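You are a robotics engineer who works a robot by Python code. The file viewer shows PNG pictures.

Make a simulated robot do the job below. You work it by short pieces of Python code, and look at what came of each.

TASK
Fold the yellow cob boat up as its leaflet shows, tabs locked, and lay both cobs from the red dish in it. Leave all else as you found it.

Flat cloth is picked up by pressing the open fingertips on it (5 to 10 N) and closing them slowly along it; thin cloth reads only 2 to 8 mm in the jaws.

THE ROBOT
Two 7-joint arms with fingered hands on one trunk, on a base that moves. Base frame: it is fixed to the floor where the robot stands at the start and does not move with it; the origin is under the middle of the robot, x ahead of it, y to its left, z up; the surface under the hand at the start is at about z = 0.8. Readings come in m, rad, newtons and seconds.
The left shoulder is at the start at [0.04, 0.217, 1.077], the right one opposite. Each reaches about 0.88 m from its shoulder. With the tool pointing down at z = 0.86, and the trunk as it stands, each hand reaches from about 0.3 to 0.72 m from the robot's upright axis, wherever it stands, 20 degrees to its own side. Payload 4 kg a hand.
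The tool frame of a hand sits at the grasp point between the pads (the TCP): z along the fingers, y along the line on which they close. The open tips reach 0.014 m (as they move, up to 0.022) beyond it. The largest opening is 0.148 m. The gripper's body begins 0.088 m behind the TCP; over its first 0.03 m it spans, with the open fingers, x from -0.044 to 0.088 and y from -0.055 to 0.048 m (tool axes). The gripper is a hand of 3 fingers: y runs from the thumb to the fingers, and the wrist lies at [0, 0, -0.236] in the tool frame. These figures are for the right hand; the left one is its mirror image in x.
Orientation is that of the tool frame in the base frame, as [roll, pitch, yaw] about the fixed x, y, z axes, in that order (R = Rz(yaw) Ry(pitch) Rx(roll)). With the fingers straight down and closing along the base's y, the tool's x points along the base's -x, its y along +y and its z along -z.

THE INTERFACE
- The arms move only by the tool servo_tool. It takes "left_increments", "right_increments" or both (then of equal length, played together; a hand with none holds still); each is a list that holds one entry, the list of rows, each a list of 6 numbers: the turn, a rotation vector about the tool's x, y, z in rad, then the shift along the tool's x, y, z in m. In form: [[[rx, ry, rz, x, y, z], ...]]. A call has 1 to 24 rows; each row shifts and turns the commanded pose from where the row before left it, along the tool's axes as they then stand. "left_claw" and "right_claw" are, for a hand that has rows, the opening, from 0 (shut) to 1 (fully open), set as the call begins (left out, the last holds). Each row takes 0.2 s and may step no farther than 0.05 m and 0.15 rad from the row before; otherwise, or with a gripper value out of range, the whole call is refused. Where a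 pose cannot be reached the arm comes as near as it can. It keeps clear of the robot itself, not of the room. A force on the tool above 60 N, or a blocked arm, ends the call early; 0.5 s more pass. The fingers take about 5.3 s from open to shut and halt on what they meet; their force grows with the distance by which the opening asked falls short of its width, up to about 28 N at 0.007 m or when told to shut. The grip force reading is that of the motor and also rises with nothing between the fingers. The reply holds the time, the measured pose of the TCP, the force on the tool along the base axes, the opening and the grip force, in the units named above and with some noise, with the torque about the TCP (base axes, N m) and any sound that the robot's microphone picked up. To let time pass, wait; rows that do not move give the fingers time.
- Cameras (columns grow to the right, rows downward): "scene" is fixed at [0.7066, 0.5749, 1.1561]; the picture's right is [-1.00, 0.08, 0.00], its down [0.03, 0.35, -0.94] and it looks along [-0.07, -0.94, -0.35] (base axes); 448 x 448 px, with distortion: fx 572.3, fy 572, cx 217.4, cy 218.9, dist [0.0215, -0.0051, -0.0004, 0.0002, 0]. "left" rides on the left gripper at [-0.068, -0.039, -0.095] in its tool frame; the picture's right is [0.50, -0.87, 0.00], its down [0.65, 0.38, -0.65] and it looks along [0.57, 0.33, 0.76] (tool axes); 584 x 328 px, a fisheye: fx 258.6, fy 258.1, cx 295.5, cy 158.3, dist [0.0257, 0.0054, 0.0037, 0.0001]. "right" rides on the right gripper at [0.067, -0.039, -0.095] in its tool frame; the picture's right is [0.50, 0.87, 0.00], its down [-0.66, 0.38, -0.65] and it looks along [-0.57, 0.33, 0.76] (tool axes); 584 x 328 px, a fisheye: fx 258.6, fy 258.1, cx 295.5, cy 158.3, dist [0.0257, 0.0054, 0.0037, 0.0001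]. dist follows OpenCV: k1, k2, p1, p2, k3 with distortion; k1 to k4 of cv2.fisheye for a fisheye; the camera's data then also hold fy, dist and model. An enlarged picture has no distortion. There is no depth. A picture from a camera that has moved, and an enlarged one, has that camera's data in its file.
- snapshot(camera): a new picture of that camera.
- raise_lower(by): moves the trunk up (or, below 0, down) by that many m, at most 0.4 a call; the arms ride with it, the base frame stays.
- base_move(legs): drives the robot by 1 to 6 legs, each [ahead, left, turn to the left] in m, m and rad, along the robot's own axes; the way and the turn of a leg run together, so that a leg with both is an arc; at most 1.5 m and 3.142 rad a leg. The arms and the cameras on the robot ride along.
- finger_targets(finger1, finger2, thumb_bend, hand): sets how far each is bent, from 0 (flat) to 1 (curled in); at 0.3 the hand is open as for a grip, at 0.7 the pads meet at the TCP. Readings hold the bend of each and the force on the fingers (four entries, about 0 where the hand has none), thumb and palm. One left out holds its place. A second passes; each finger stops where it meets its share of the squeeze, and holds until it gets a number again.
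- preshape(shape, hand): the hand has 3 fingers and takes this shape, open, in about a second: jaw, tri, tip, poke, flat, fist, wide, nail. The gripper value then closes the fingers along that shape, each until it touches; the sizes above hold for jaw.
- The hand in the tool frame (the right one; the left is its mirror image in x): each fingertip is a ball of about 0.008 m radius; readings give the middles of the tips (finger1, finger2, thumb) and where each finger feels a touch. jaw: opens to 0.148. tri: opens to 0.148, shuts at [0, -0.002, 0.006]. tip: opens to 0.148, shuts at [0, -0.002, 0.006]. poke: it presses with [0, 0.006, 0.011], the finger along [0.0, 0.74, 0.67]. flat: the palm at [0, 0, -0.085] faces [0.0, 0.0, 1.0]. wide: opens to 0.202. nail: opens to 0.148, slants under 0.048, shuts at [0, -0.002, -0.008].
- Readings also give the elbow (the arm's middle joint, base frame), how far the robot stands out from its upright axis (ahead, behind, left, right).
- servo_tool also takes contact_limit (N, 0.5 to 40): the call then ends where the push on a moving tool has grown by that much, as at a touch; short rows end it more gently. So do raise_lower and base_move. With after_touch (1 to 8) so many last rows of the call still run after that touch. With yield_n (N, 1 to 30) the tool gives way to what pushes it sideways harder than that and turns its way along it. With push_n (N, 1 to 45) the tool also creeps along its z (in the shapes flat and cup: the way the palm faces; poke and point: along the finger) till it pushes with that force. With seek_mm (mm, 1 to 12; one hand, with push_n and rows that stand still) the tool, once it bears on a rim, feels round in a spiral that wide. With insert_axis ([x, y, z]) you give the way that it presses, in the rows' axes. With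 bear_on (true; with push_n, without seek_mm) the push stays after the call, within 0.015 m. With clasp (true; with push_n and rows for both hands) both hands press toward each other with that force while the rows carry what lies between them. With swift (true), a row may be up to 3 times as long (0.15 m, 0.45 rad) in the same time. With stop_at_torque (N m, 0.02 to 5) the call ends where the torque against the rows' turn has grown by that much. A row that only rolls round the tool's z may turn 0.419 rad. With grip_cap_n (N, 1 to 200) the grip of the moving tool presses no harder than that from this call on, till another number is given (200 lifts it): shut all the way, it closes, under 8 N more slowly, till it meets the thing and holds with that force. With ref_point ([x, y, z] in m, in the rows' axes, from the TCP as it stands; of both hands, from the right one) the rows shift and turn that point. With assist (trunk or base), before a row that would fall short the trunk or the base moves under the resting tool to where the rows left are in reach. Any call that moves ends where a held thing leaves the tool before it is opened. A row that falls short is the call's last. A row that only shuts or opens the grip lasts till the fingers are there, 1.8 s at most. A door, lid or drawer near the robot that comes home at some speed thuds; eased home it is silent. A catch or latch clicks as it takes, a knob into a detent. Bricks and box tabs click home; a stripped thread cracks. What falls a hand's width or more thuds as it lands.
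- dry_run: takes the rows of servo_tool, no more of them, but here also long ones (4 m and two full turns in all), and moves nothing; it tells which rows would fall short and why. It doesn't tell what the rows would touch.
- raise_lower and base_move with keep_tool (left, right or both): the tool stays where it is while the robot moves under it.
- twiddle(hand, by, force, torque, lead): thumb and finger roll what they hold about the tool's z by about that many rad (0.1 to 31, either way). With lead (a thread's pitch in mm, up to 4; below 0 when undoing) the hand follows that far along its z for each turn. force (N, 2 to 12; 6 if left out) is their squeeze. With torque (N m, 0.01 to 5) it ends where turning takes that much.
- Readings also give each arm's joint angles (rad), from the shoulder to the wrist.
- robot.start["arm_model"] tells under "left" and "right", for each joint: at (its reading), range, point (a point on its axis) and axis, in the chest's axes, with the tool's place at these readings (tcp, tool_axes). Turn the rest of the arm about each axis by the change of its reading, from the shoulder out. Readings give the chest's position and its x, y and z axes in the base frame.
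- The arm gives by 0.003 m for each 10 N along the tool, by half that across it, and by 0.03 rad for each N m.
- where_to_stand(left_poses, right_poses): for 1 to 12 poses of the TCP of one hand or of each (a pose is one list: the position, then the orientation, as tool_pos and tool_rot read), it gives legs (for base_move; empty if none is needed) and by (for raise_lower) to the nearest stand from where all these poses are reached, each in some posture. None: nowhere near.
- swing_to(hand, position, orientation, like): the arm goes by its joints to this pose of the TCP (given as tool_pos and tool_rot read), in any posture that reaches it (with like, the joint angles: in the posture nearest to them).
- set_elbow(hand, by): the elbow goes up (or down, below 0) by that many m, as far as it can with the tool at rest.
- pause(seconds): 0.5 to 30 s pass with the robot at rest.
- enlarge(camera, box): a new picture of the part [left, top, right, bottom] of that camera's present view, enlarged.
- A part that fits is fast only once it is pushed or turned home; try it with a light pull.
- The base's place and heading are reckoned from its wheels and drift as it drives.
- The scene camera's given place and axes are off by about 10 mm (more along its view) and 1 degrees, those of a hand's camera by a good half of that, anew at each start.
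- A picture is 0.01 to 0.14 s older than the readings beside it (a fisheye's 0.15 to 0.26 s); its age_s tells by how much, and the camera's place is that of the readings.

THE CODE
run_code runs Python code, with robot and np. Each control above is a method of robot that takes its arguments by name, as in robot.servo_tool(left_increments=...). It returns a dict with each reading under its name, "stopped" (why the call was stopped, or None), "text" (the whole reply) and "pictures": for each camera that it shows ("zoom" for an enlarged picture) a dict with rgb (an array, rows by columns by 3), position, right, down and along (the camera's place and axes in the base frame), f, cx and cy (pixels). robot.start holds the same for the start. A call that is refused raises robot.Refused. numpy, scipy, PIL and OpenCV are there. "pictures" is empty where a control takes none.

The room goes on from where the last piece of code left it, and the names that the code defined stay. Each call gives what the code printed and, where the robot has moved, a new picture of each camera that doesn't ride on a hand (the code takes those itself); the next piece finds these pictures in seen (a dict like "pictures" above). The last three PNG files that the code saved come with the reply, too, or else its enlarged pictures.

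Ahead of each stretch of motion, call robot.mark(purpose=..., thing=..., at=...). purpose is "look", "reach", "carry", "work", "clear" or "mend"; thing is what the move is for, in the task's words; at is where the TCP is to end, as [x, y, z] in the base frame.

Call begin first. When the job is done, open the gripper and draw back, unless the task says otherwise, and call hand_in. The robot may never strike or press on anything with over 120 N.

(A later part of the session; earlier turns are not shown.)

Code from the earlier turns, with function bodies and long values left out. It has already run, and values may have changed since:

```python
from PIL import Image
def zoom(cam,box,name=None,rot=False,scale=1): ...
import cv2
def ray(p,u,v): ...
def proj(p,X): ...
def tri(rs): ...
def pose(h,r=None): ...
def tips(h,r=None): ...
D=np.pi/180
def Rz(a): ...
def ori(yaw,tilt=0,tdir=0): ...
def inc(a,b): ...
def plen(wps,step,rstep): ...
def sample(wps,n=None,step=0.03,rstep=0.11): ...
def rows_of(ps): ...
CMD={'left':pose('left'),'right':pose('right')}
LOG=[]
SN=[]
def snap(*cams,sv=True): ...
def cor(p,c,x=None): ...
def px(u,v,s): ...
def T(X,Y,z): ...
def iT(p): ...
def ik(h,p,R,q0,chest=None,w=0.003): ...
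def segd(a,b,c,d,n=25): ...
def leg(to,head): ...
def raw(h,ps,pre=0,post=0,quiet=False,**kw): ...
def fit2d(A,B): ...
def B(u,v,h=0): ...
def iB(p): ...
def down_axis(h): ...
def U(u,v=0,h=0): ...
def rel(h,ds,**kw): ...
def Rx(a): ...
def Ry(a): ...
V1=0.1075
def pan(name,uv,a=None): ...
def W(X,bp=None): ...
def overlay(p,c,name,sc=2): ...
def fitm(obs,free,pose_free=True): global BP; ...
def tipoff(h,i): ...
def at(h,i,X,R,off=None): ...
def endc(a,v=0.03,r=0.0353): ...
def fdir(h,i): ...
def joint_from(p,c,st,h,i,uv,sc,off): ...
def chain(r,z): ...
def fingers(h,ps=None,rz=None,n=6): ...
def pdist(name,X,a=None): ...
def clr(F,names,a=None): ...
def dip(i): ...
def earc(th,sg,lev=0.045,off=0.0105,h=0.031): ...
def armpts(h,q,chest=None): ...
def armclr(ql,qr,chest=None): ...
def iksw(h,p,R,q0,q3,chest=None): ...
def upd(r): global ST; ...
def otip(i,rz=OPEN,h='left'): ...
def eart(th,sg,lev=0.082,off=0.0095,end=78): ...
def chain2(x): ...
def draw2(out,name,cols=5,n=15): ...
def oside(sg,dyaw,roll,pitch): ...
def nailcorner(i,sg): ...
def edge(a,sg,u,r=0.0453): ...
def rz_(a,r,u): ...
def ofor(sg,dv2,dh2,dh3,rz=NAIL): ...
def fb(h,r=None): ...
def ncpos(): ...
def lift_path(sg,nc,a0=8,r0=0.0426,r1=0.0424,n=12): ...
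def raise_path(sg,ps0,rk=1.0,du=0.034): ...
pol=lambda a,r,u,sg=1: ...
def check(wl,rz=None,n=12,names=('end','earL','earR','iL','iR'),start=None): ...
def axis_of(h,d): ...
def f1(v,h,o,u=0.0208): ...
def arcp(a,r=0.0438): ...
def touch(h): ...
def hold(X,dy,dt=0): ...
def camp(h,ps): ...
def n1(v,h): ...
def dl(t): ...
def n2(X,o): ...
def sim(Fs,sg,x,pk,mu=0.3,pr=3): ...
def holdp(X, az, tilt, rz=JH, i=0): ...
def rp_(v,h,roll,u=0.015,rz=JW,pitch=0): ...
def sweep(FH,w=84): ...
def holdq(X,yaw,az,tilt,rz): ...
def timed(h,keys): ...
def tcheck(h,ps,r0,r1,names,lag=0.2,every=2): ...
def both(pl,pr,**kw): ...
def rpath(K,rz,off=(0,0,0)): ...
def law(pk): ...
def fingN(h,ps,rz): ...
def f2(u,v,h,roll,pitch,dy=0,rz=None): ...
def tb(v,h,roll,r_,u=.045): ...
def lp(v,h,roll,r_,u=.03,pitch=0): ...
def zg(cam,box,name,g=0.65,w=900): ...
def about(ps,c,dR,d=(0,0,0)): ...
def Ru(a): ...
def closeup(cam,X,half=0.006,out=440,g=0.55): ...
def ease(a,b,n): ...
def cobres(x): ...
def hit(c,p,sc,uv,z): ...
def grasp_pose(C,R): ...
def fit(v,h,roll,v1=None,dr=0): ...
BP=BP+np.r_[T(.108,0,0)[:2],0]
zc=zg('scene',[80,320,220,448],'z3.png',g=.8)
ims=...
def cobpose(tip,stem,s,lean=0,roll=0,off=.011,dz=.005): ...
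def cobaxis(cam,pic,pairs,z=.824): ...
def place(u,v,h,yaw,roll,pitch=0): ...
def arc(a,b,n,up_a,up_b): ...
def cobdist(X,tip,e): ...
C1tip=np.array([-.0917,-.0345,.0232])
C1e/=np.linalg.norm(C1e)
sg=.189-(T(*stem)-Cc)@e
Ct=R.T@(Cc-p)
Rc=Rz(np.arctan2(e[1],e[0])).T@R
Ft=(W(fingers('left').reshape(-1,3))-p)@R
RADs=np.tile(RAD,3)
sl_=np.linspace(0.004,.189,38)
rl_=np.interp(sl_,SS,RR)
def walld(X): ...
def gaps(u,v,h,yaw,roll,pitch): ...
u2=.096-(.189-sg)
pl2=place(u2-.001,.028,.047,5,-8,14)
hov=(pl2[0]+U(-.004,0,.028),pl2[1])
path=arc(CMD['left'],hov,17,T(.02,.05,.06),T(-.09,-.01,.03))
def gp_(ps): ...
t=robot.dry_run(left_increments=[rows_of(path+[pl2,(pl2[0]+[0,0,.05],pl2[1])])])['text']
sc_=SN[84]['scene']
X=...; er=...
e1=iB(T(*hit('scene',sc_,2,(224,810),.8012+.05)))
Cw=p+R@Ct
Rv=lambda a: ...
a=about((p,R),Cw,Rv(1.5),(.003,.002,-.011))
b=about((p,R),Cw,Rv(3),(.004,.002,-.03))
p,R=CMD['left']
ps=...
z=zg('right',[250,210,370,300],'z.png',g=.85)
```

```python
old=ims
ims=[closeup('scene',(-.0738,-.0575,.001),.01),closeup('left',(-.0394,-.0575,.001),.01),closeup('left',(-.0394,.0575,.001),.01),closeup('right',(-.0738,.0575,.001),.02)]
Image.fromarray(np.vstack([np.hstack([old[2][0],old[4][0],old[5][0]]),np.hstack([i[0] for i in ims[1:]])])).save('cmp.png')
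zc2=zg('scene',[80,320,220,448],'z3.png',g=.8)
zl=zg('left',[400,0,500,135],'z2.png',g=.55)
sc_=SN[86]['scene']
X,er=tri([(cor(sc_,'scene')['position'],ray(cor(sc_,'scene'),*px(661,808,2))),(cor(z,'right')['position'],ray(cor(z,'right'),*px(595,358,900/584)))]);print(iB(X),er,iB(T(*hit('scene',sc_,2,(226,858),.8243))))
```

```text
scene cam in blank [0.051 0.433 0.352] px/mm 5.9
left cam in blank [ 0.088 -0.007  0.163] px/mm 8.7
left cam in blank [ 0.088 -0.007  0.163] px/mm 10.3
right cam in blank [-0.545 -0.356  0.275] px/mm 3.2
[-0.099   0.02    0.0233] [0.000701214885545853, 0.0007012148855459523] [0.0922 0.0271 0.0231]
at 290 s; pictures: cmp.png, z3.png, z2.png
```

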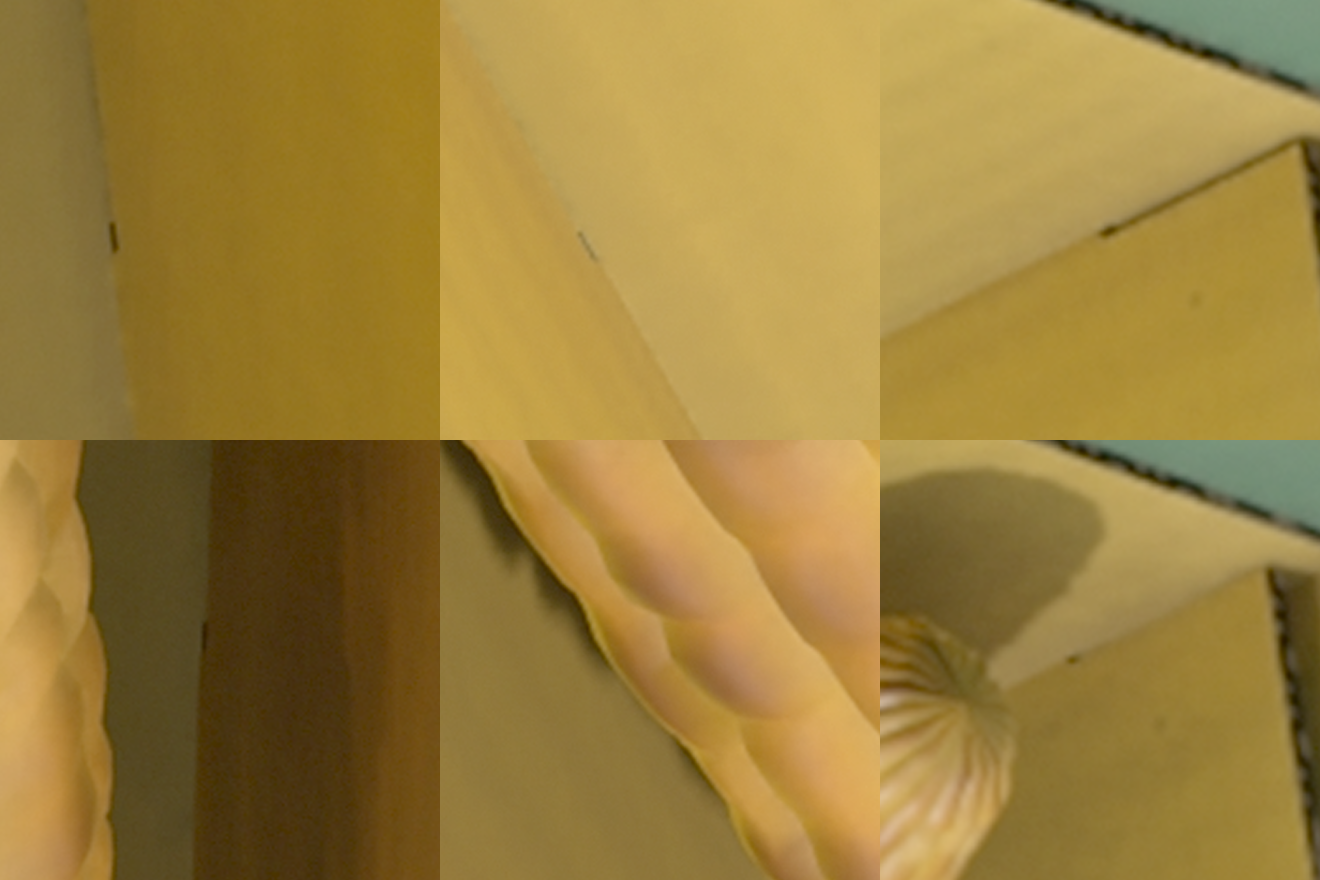

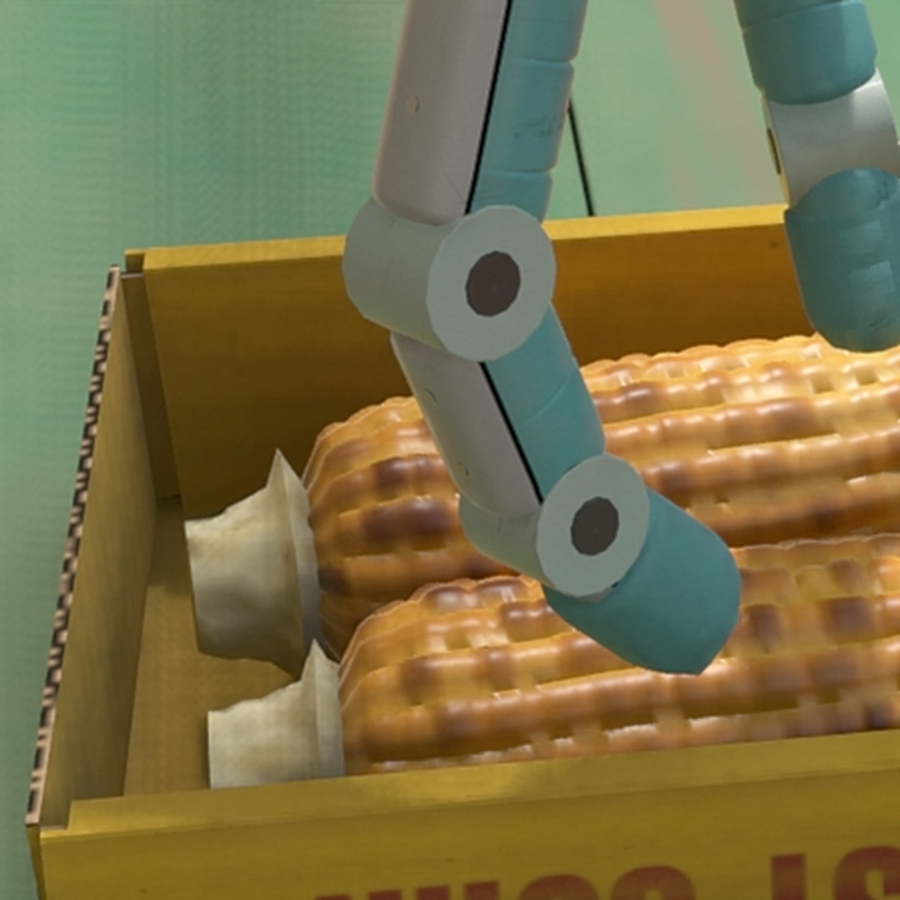

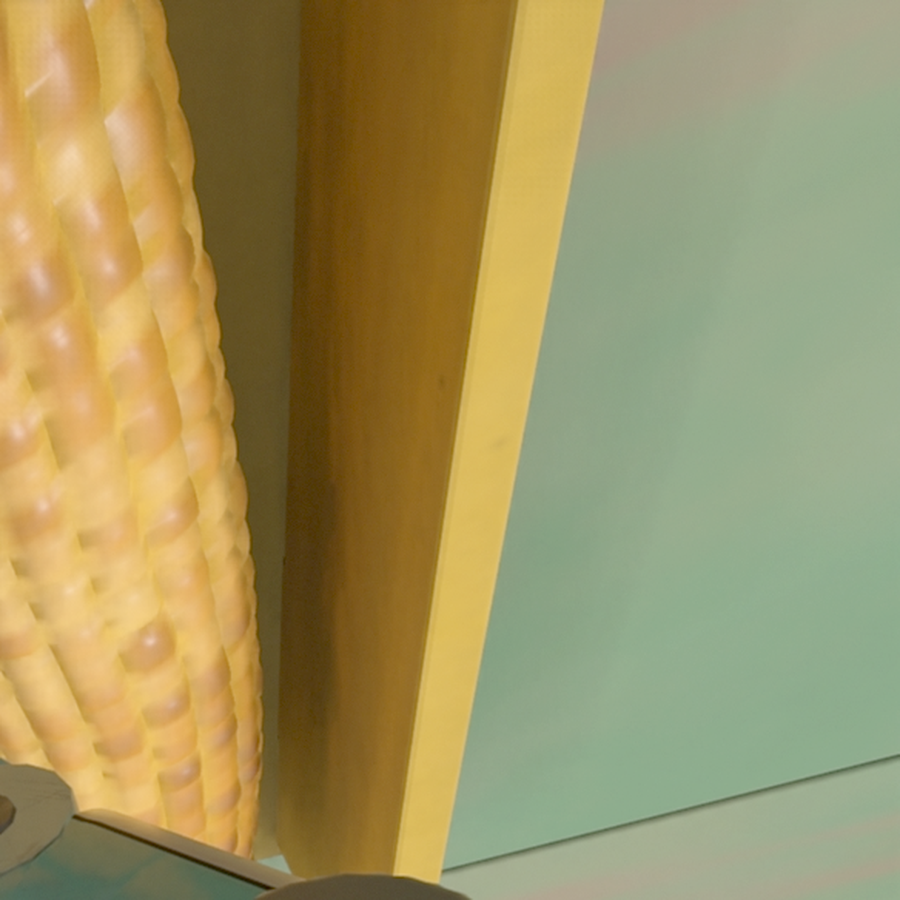

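```python
lf=SN[86]['left'];sc_=SN[86]['scene']
fitm([('scene',zc2,900/448,(127,252),'wR',(.1065,-V1)),('scene',zc2,900/448,(42,836),'wL',(.1065,V1)),('scene',sc_,2,(706,835),'wL',(-.1065,V1)),('scene',sc_,2,(622,671),'wR',(-.1065,-V1)),('left',lf,2,(645,386),'wL',(-.1065,V1)),('left',zl,900/584,(555,20),'sR',((-.1,-.1102),(.1,-.1102))),('left',zl,900/584,(421,850),'sR',((-.1,-.1102),(.1,-.1102)))],[])
print(iB(T(*hit('left',zl,900/584,(555,20),.8454))),iB(T(*hit('left',zl,900/584,(421,850),.8454))))
Rp=oside(1,0,-6,0)
a=at('left',2,(-.01,-.0625,.060),Rp);b=at('left',2,(-.01,-.0625,.046),Rp)
path=arc(CMD['left'],a,7,U(0,-.03,0),U(0,.01,.01))
print([round(float(min(fingers('left',q)[:,-1,2])),3) for q in path])
robot.mark(purpose='work',thing='right tabs of the cob boat',at=[float(x) for x in b[0]])
r=raw('left',path,quiet=True);print(r['stopped'],r.get('heard'),[iB(t).round(4) for t in tips('left')])
r=raw('left',sample([a,b],6),contact_limit=5)
print([iB(t).round(4) for t in tips('left')],touch('left'),fb('left'))
s=snap('scene','left')
```

```text
BP [0.6891 0.0798 0.8012] 1.72 {'end': 87.5, 'earL': 90, 'earR': 90, 'wL': 90, 'sL': 90, 'iL': 88, 'wR': 90, 'sR': 90, 'iR': 88} res mm [0.4 0.3 0.8 0.6 0.8 0.8 0.1]
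[ 0.0362 -0.0604  0.0442] [-0.0605 -0.0613  0.0442]
[0.068, 0.068, 0.069, 0.068, 0.067, 0.065, 0.061, 0.06]
None None [array([0.0262, 0.0003, 0.0698]), array([-0.0452, -0.0007,  0.07  ]), array([-0.0088, -0.0628,  0.063 ])]
t 293.8 stopped: stopped in row 6 (left hand): the force on the tool changed by as much as was asked; the commanded pose now lies on the row's line, as far along as the tool got
left pos [0.6679, 0.1237, 0.8634] rot [3.043, 0.001, -3.109] F [-0.7, 0.3, 2.1] w 0.0677 gf 0.1 ff [0.0, 0.0, 0.1, 0.1, 1.7, 0.0] bend [0.51, 0.52, 0.51]
  tips(tool) [[-0.0363, 0.0216, 0.0065], [0.0351, 0.0212, 0.0063], [-0.0008, -0.0416, 0.0067]] elbow [0.4634, 0.2883, 1.1467] q [1.854, 0.637, -2.096, 1.124, -1.799, 1.723, -1.194]
  * left_touch [None, None, [-0.0002, -0.0418, 0.0127]]
  * left joints allow a turn about the tool's z of [1.745, -4.363]
  * stopped in row 6 (left hand) the force on the tool changed by as much as was asked; the commanded pose now lies on the row's line, as far along as the tool got
[array([0.0252, 0.0007, 0.0579]), array([-0.0462,  0.0001,  0.058 ]), array([-0.0101, -0.0622,  0.0514])] [None, None, array([-0.0107, -0.0618,  0.0454])] [-0.6907  0.3209  2.1   ]
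snap 87
at 294 s; pictures: scene, scene.png, left.png
```

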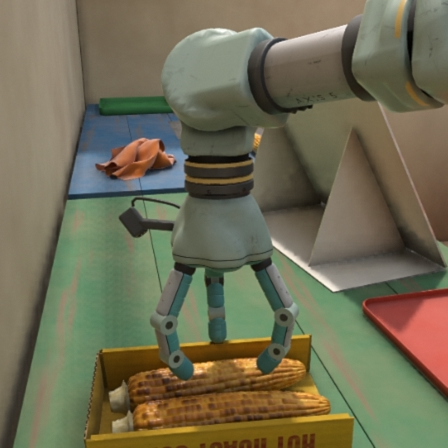

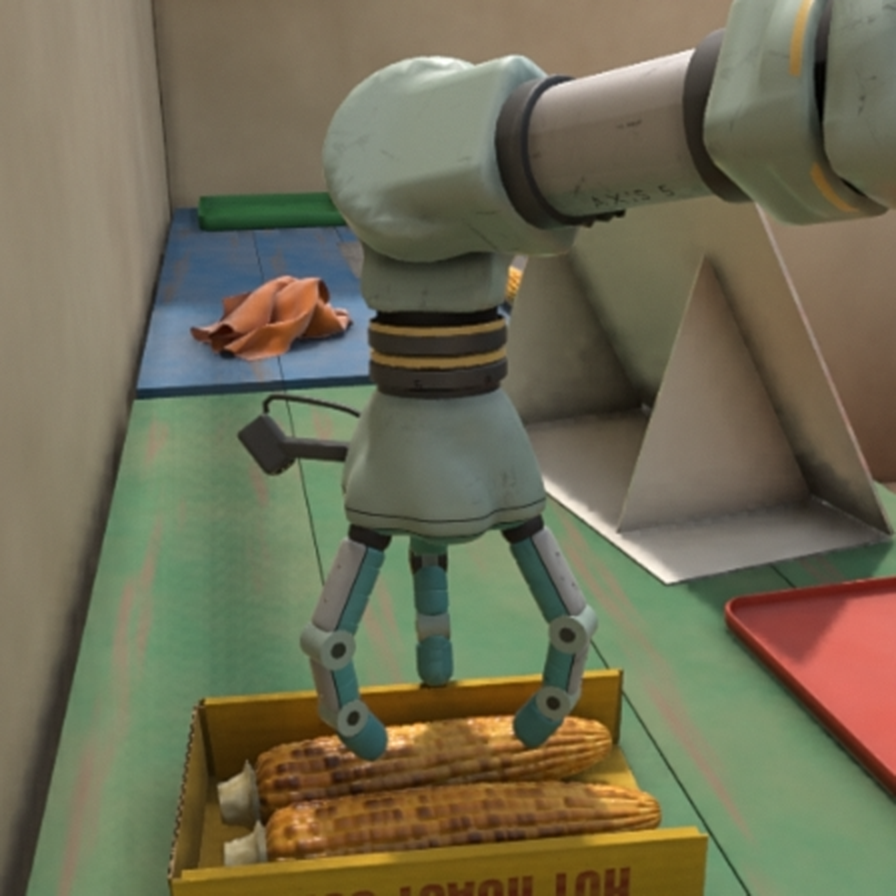

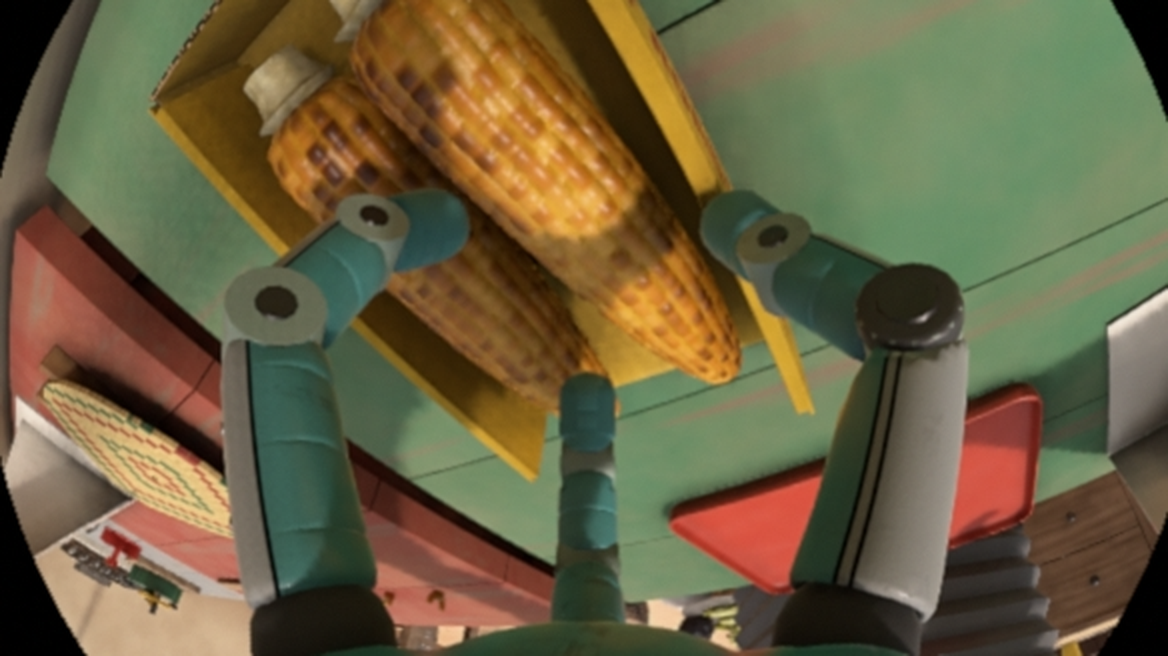

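```python
zc3=zoom('scene',[80,320,220,448])
def crop(z,b,k=8,g=.6): return cv2.resize((255*(np.asarray(z['rgb'])[b[1]:b[3],b[0]:b[2]]/255.)**g).astype('uint8'),None,fx=k,fy=k,interpolation=cv2.INTER_CUBIC)
Image.fromarray(np.vstack([np.hstack([crop(zz,b) for zz in (zc,zc2,zc3)]) for b in ((50,115,100,150),(70,230,120,265),(10,385,60,425))])).save('cmp.png')
za=zg('scene',[285,325,335,385],'z.png',g=.6)
zb=zg('scene',[85,345,145,405],'z2.png',g=.55)
```

```text
at 294 s; pictures: cmp.png, z.png, z2.png
```

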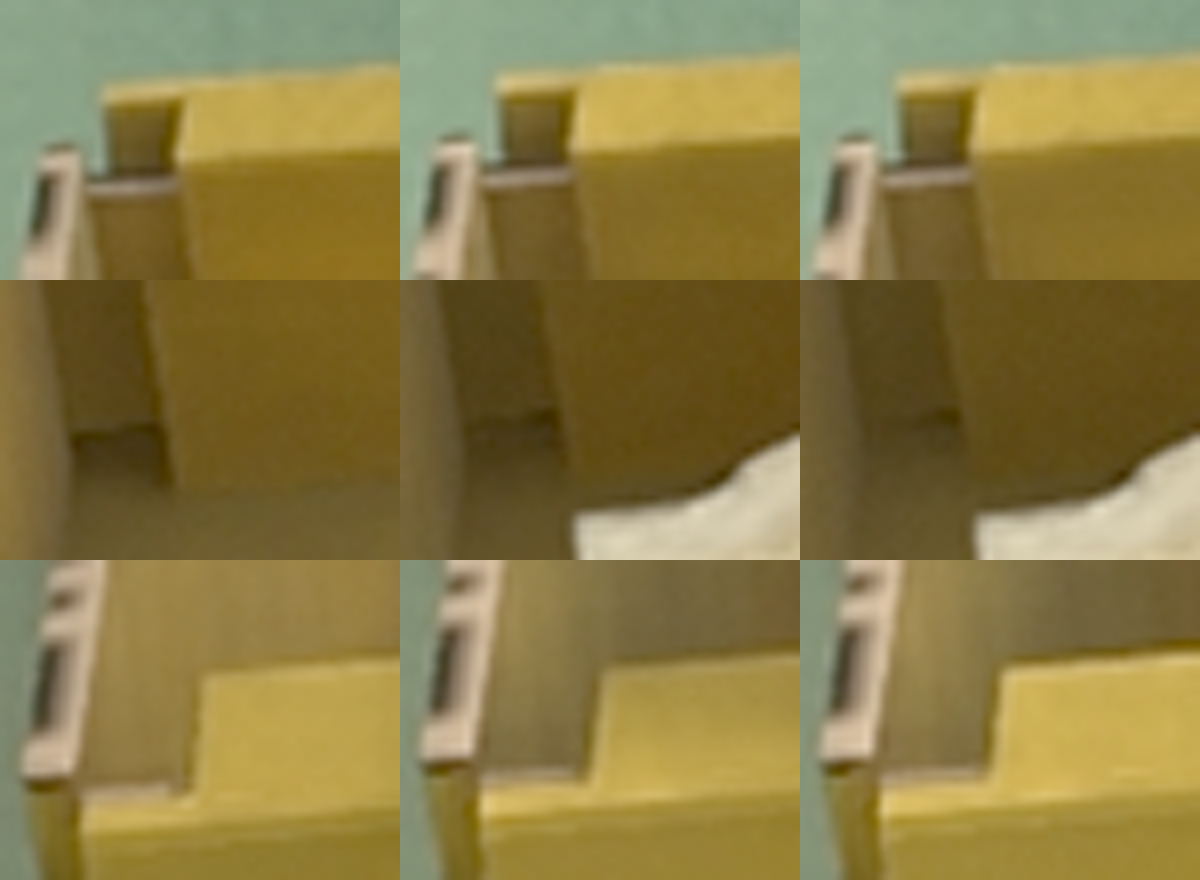

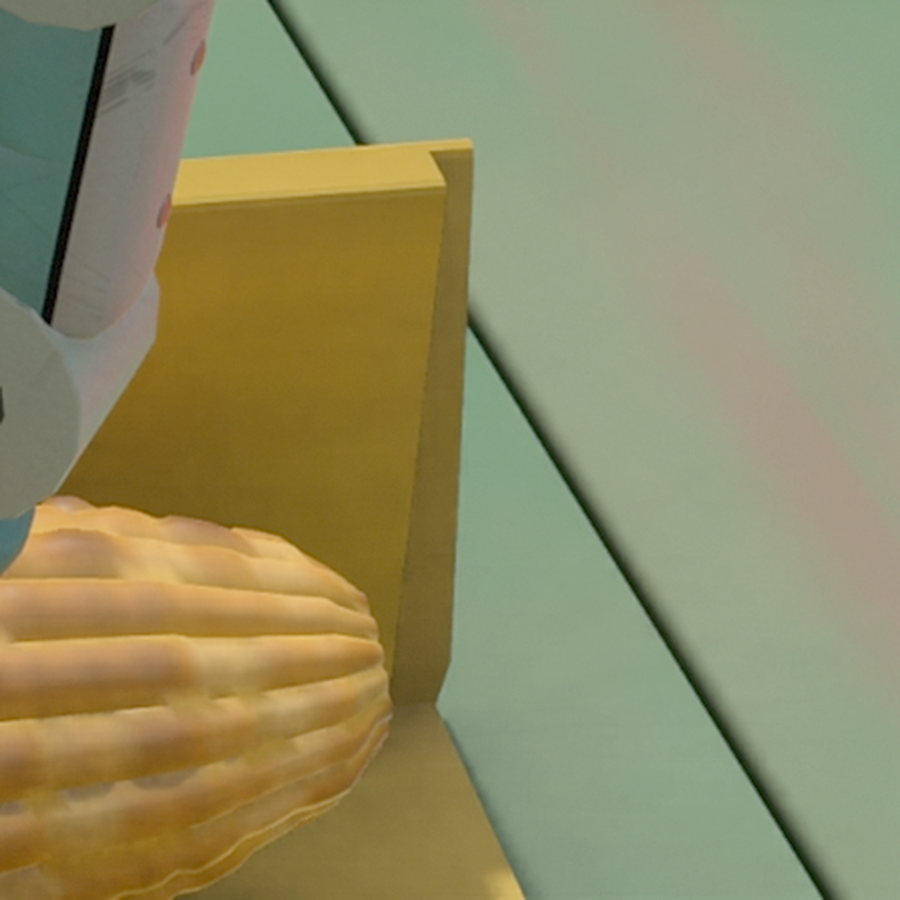

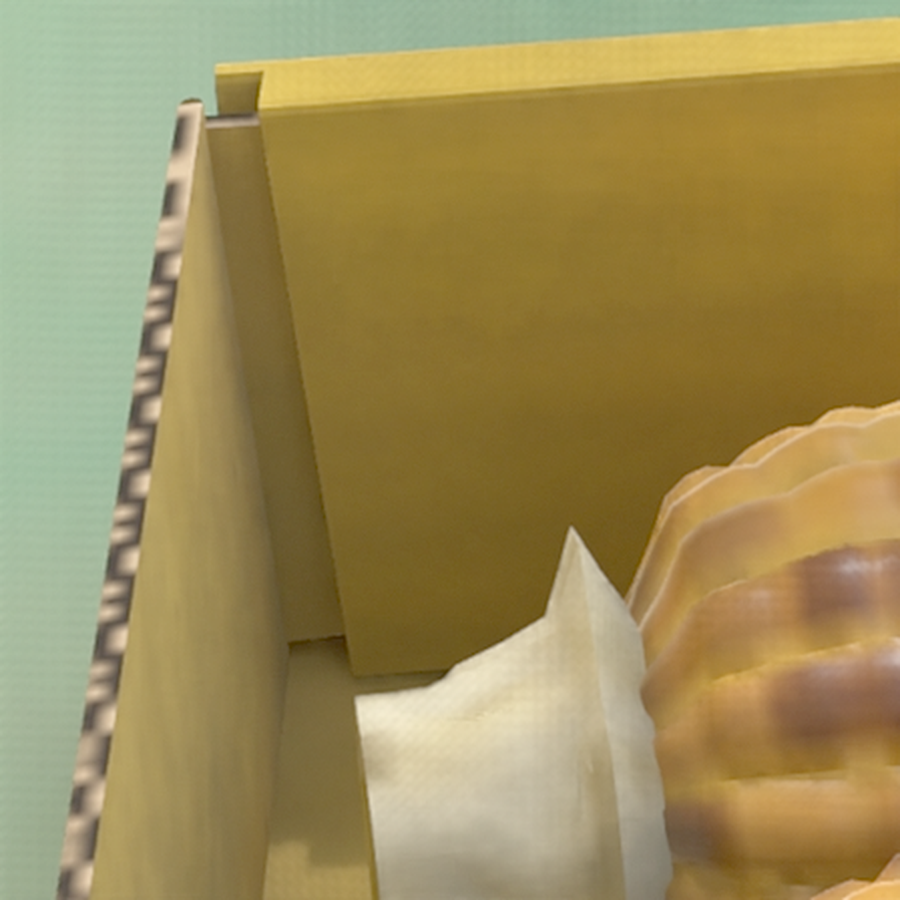

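```python
p,R=CMD['left']
ps=[(p,R),(p+U(0,.002,.001),R),(p+U(0,.0037,.0005),R),(p+U(0,.0037,-.001),R),(p+U(0,.0037,-.0025),R),(p+U(0,.0037,-.004),R)]
robot.mark(purpose='work',thing='right tabs of the cob boat',at=[float(x) for x in ps[-1][0]])
r=raw('left',ps,post=2)
print([iB(t).round(4) for t in tips('left')],touch('left'),fb('left'))
zc4=zoom('scene',[80,320,220,448]);za2=zoom('scene',[285,325,335,385]);zb2=zoom('scene',[85,345,145,405])
Image.fromarray(np.vstack([np.hstack([crop(zz,(190,55,250,115)) for zz in (za,za2)]),np.hstack([crop(zz,(85,20,145,75)) for zz in (zb,zb2)]),np.hstack([crop(zz,(140,305,200,355),g=.45) for zz in (zb,zb2)])])).save('cmp.png')
```

```text
t 295.3 stopped: None
left pos [0.6684, 0.125, 0.8621] rot [3.045, 0.001, -3.108] F [-1.1, -1.8, 8.0] w 0.0673 gf 0.2 ff [0.1, 0.0, 0.0, 0.1, 8.1, 0.0] bend [0.51, 0.52, 0.52]
  tips(tool) [[-0.0363, 0.0216, 0.0065], [0.0351, 0.0212, 0.0063], [-0.0008, -0.0416, 0.0067]] elbow [0.4655, 0.2948, 1.147] q [1.852, 0.642, -2.096, 1.124, -1.799, 1.719, -1.199]
  * left_mean force [-0.91, -1.7, 8.08]
  * left_touch [None, None, [0.0007, -0.0414, 0.0122]]
  * right_mean force [-0.11, -0.23, 0.15]
  * left joints allow a turn about the tool's z of [1.745, -4.538]
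[array([0.0257, 0.002 , 0.0565]), array([-0.0457,  0.0014,  0.0566]), array([-0.0095, -0.061 ,  0.0502])] [None, None, array([-0.011 , -0.0602,  0.0448])] [-0.9606 -1.6719  8.08  ]
at 295 s; pictures: scene, cmp.png
```

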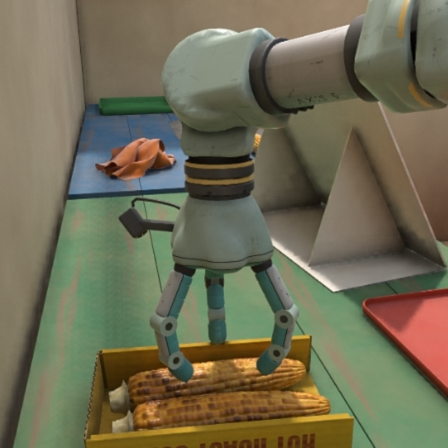

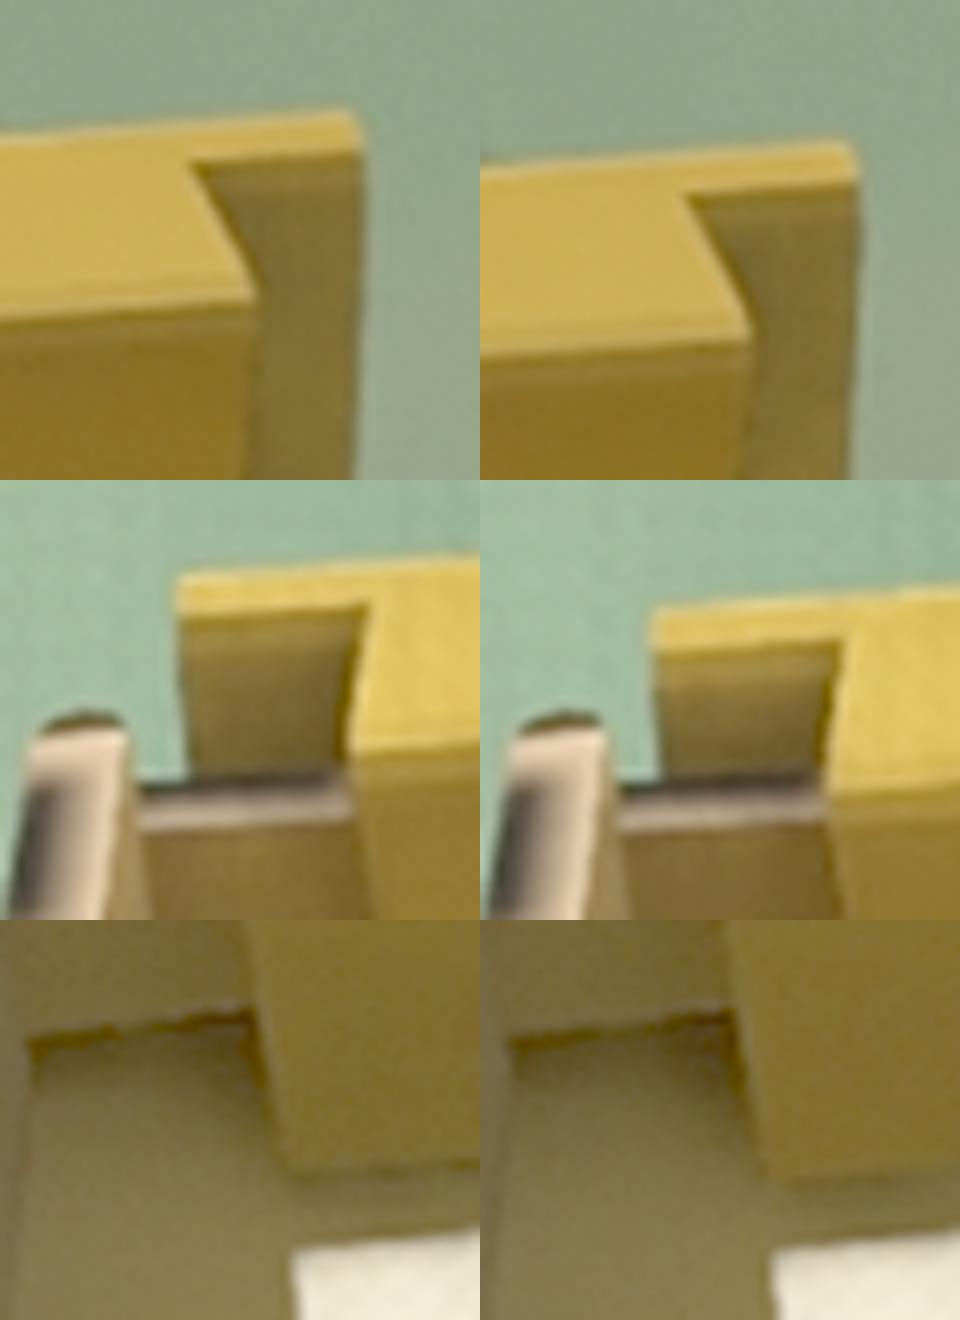

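```python
s0=robot.start['pictures']['scene'];s1=robot.snapshot(camera='scene')['pictures']['scene']
Image.fromarray(np.hstack([crop(zz,(250,270,448,448),k=3,g=1) for zz in (s0,s1)])).save('cmp.png')
def redmask(p):
    im=np.asarray(p['rgb']).astype(float);return (im[...,0]>1.5*im[...,1])&(im[...,2]>0.6*im[...,1])
for p_ in (s0,s1):
    m=redmask(p_);m[:280]=0;m[:,:270]=0
    pts=[(np.argmax(m[y])-.5,y) for y in range(300,440,10) if m[y].any()]
    print([(x,y) for x,y in pts])
```

```text
[(np.float64(288.5), 310), (np.float64(289.5), 320), (np.float64(295.5), 330), (np.float64(304.5), 340), (np.float64(309.5), 350), (np.float64(316.5), 360), (np.float64(323.5), 370), (np.float64(330.5), 380), (np.float64(341.5), 390), (np.float64(348.5), 400), (np.float64(353.5), 410), (np.float64(359.5), 420), (np.float64(366.5), 430)]
[(np.float64(364.5), 300), (np.float64(364.5), 310), (np.float64(372.5), 320), (np.float64(383.5), 330), (np.float64(394.5), 340), (np.float64(402.5), 350), (np.float64(414.5), 360), (np.float64(425.5), 370), (np.float64(435.5), 380), (np.float64(445.5), 390)]
at 295 s; pictures: cmp.png
```

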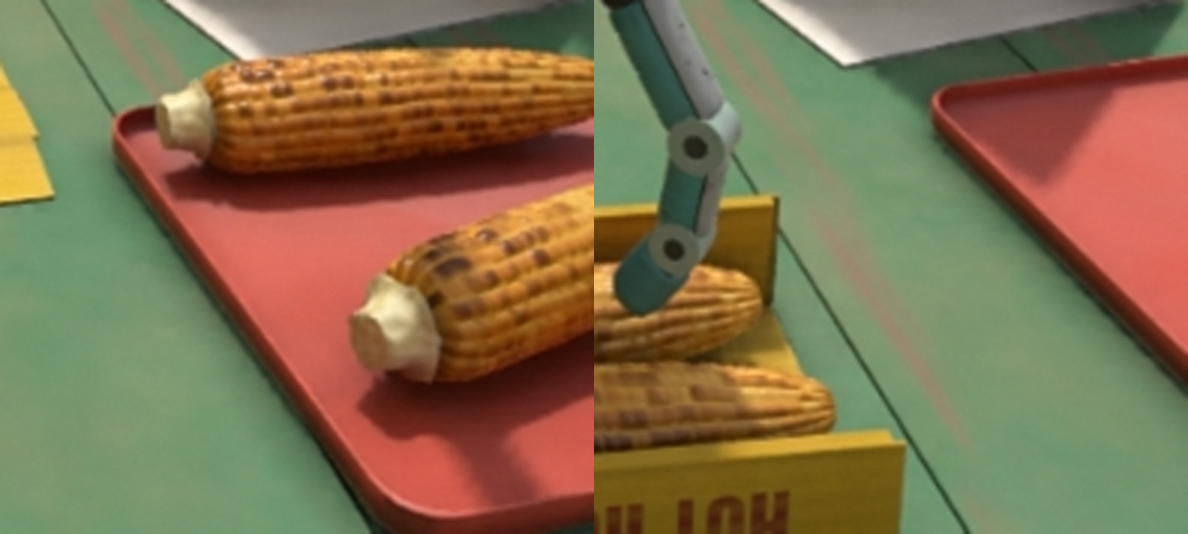

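```python
def H(p_,x,y,z=.8135): return hit('scene',p_,3,(x+750,y+810),z)
o=[H(s0,*uv) for uv in [(120,140),(370,480),(150,107),(470,514),(590,496)]];n_=[H(s1,*uv) for uv in [(944-594,112),(1186-594,356),(975-594,82),(1186-594,58)]]
print(o);print(n_)
print(np.arctan2(o[0][0]-o[1][0],o[1][1]-o[0][1])/D,np.arctan2(n_[0][0]-n_[1][0],n_[1][1]-n_[0][1])/D)
zR2=zg('right',[280,85,450,245],'z.png',g=.85)
```

```text
[array([ 0.5711, -0.0705,  0.8135]), array([0.5597, 0.1334, 0.8135]), array([ 0.5508, -0.0945,  0.8135]), array([0.5384, 0.1516, 0.8135]), array([0.5016, 0.1512, 0.8135])]
[array([ 0.4723, -0.0743,  0.8135]), array([0.4655, 0.0924, 0.8135]), array([ 0.4484, -0.0965,  0.8135]), array([ 0.3496, -0.0996,  0.8135])]
3.2000616795859296 2.3359053096303755
at 295 s; pictures: z.png
```

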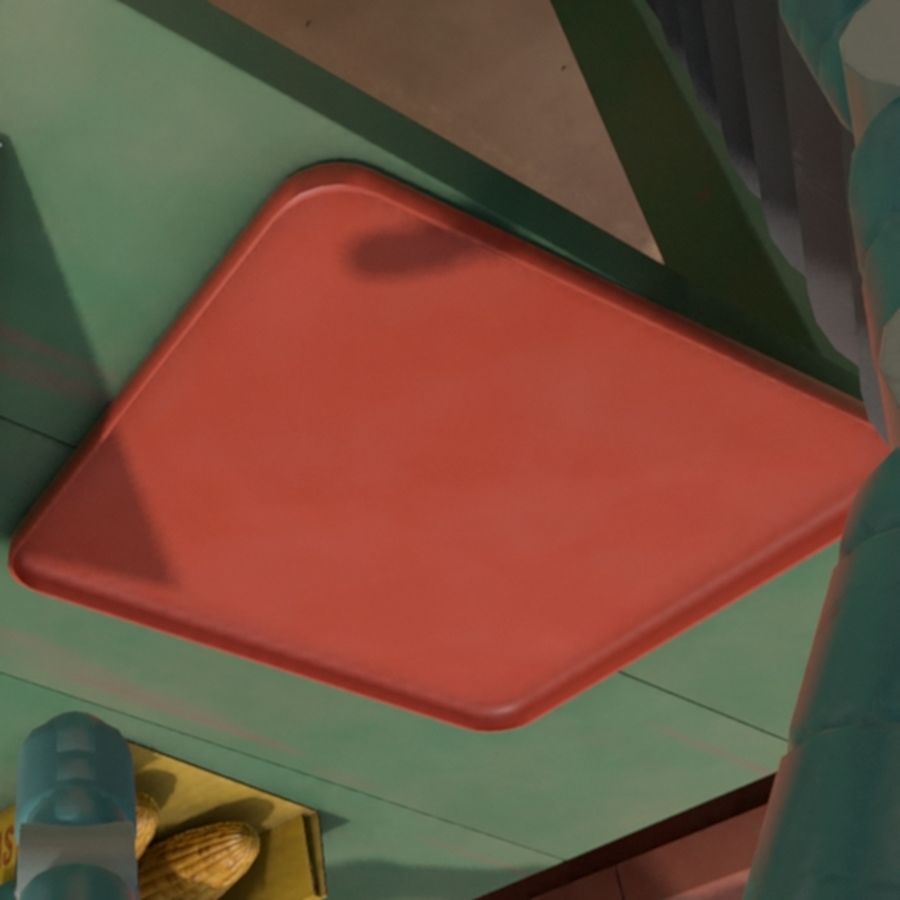

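```python
p,R=CMD['left'];upp=(p+U(-.002,0,.022),R)
Rd=ori(5.5+3+30)
d0=(T(.404,.024,.820),Rd);d1=(T(.513,.026,.820),Rd);pre=(d0[0]+[0,0,.016],Rd)
path=arc(upp,pre,16,T(-.06,0,.04),T(0,0,.07))
for i,q in enumerate(path[::2]):
    F=iT(W(fingers('left',q,(.082,.006)).reshape(-1,3)));print(iT(q[0]).round(3),F[:,0].max().round(3),F[:,1].min().round(3),F[:,2].min().round(3),iT(W(camp('left',q))).round(3))
t=robot.dry_run(left_increments=[rows_of([(p,R)]+path+[d0,d1])])['text'];print(t)
if t.startswith('every row'):
    robot.mark(purpose='clear',thing='right wall of the cob boat',at=[float(x) for x in upp[0]])
    r=raw('left',[(p,R),(p+[0,0,.004],R),(p+[0,0,.012],R),upp],quiet=True);print(r.get('heard'))
    robot.mark(purpose='reach',thing='red dish',at=[float(x) for x in d0[0]])
    r=raw('left',path,left_claw=1.0)
    print(iT(pre[0]),iT(pose('left')[0]),iT(tips('left')).round(4))
    za3=zoom('scene',[285,325,335,385]);zb3=zoom('scene',[85,345,145,405])
    Image.fromarray(np.vstack([np.hstack([crop(zz,(190,55,250,115),k=6) for zz in (za,za2,za3)]),np.hstack([crop(zz,(85,20,145,75),k=6) for zz in (zb,zb2,zb3)]),np.hstack([crop(zz,(140,305,200,355),k=6,g=.45) for zz in (zb,zb2,zb3)])])).save('cmp.png')
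    s=snap('scene','left')
```

```text
[0.675 0.063 0.881] 0.748 -0.018 0.868 [0.739 0.011 0.972]
[0.667 0.063 0.886] 0.74 -0.018 0.873 [0.731 0.011 0.977]
[0.64  0.061 0.895] 0.712 -0.02 0.883 [0.705 0.011 0.987]
[0.587 0.054 0.903] 0.654 -0.027 0.891 [0.657 0.014 0.995]
[0.517 0.043 0.9  ] 0.575 -0.035 0.891 [0.592 0.018 0.993]
[0.454 0.033 0.885] 0.501 -0.041 0.878 [0.531 0.023 0.98 ]
[0.416 0.026 0.863] 0.458 -0.044 0.858 [0.494 0.027 0.958]
[0.405 0.024 0.844] 0.449 -0.044 0.839 [0.482 0.028 0.939]
[0.404 0.024 0.836] 0.448 -0.044 0.831 [0.481 0.028 0.931]
every row is in reach
left fingertips at the last pose, as now bent (base frame): [[0.524, 0.114, 0.812], [0.468, 0.07, 0.812], [0.535, 0.043, 0.812]]
None
t 300.7 stopped: None
left pos [0.401, 0.0628, 0.8334] rot [3.131, 0.005, -2.474] F [-0.8, -0.2, 0.6] w 0.1468 gf 0.1 ff [0.0, 0.0, 0.0, 0.1, 0.0, 0.0] bend [0.3, 0.3, 0.31]
  tips(tool) [[-0.0708, 0.0413, 0.006], [0.0705, 0.0404, 0.0055], [0.0, -0.0822, 0.0064]] elbow [0.4637, 0.3287, 1.1302] q [1.784, 0.749, -1.862, 2.224, -2.023, 1.639, 0.522]
  * left joints allow a turn about the tool's z of [3.665, -3.142]
[0.404 0.024 0.836] [0.4052 0.0241 0.8334] [[ 0.4424  0.0972  0.8282]
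 [ 0.324   0.02    0.828 ]
 [ 0.4496 -0.045   0.8261]]
snap 88
at 301 s; pictures: scene, cmp.png, scene.png, left.png
```

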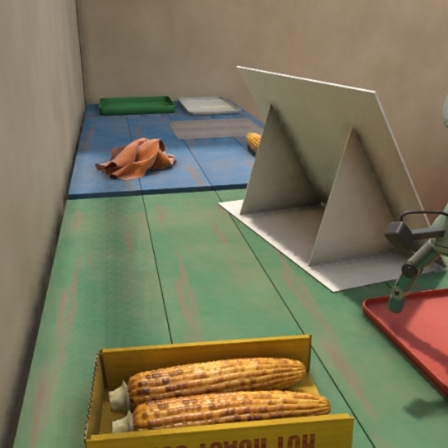

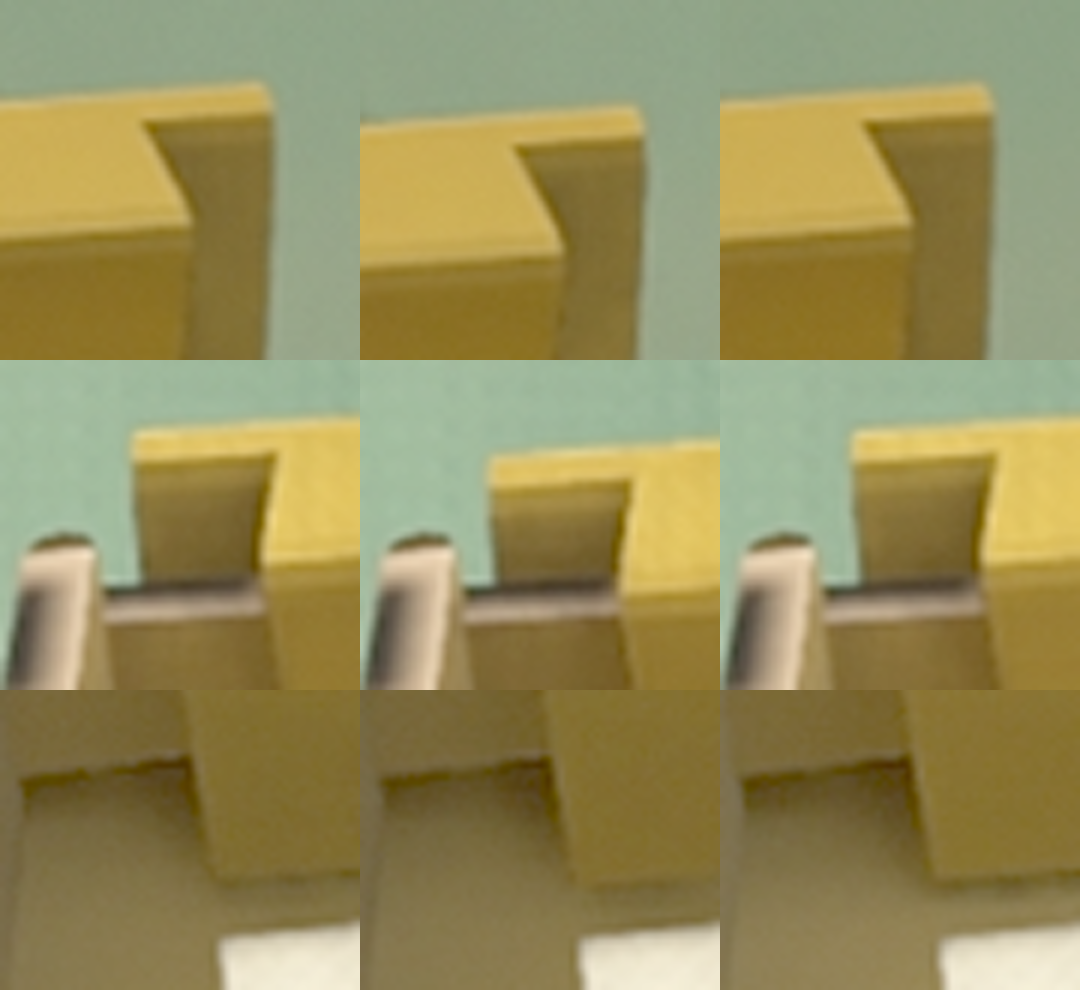

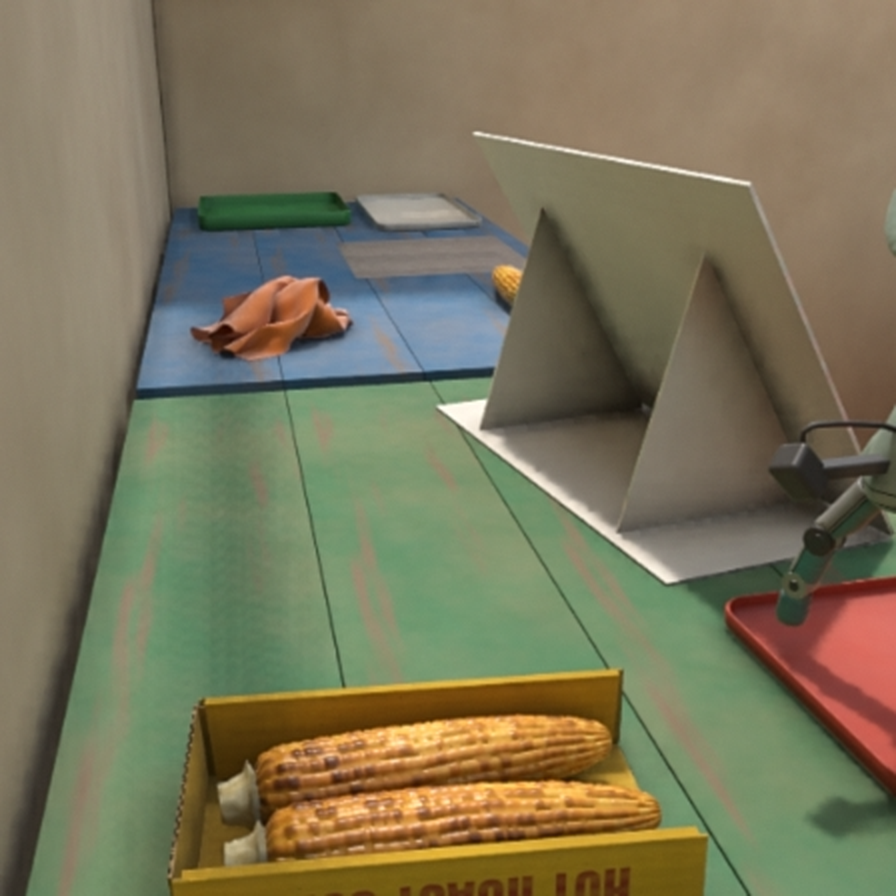

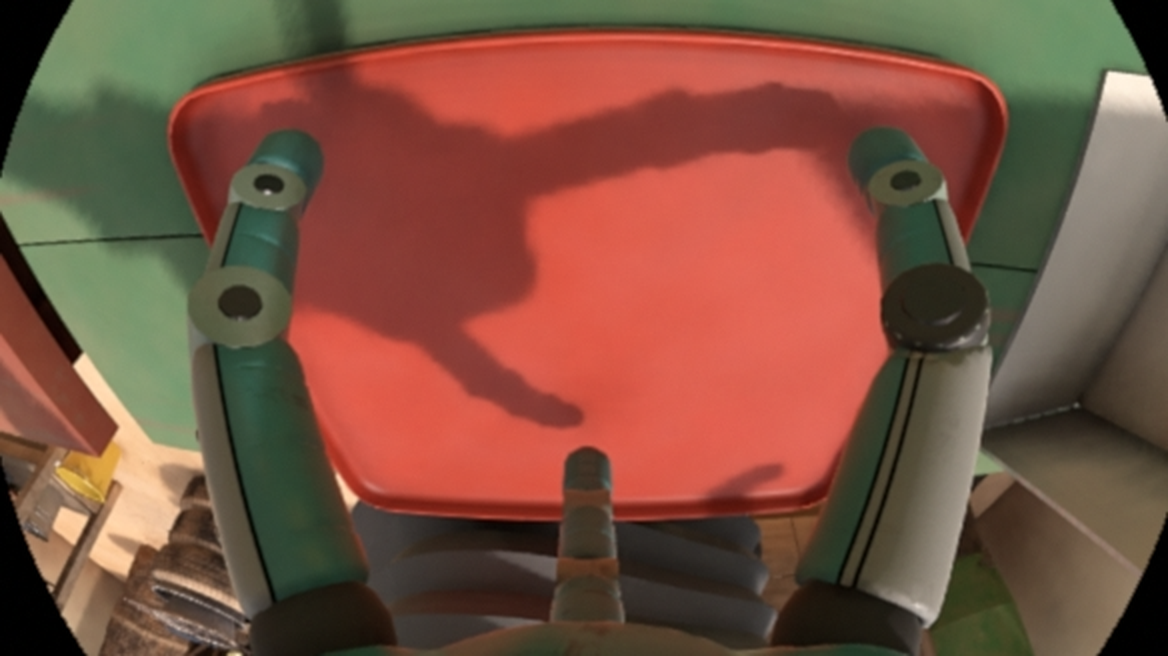

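```python
p,R=CMD['left'];a=(p+T(.003,0,-.0125),R);b=(p+T(.107,.002,-.0125),R)
robot.mark(purpose='carry',thing='red dish',at=[float(x) for x in b[0]])
r=raw('left',sample([(p,R),a],2)+ease(a,b,13)[1:])
print(iT(tips('left')).round(4),fb('left'))
s1=robot.snapshot(camera='scene')['pictures']['scene']
Image.fromarray(np.hstack([crop(zz,(250,270,448,448),k=3,g=1) for zz in (s0,s1)])).save('cmp.png')
s=snap('left','right')
```

```text
t 304.0 stopped: None
left pos [0.5078, 0.0751, 0.8217] rot [3.131, 0.005, -2.474] F [-1.5, -0.2, 0.4] w 0.1468 gf 0.1 ff [0.2, 0.0, 0.0, 0.0, 0.3, 0.0] bend [0.3, 0.3, 0.31]
  tips(tool) [[-0.0708, 0.0413, 0.006], [0.0705, 0.0404, 0.0055], [0.0, -0.0822, 0.0064]] elbow [0.4553, 0.3452, 1.1259] q [1.789, 0.789, -1.943, 1.871, -1.955, 1.585, 0.138]
  * left joints allow a turn about the tool's z of [3.142, -3.491]
[[ 0.5499  0.0992  0.8165]
 [ 0.4315  0.022   0.8163]
 [ 0.5571 -0.043   0.8144]] [-1.5053 -0.1549  0.4   ]
snap 89
at 304 s; pictures: scene, cmp.png, left.png, right.png
```

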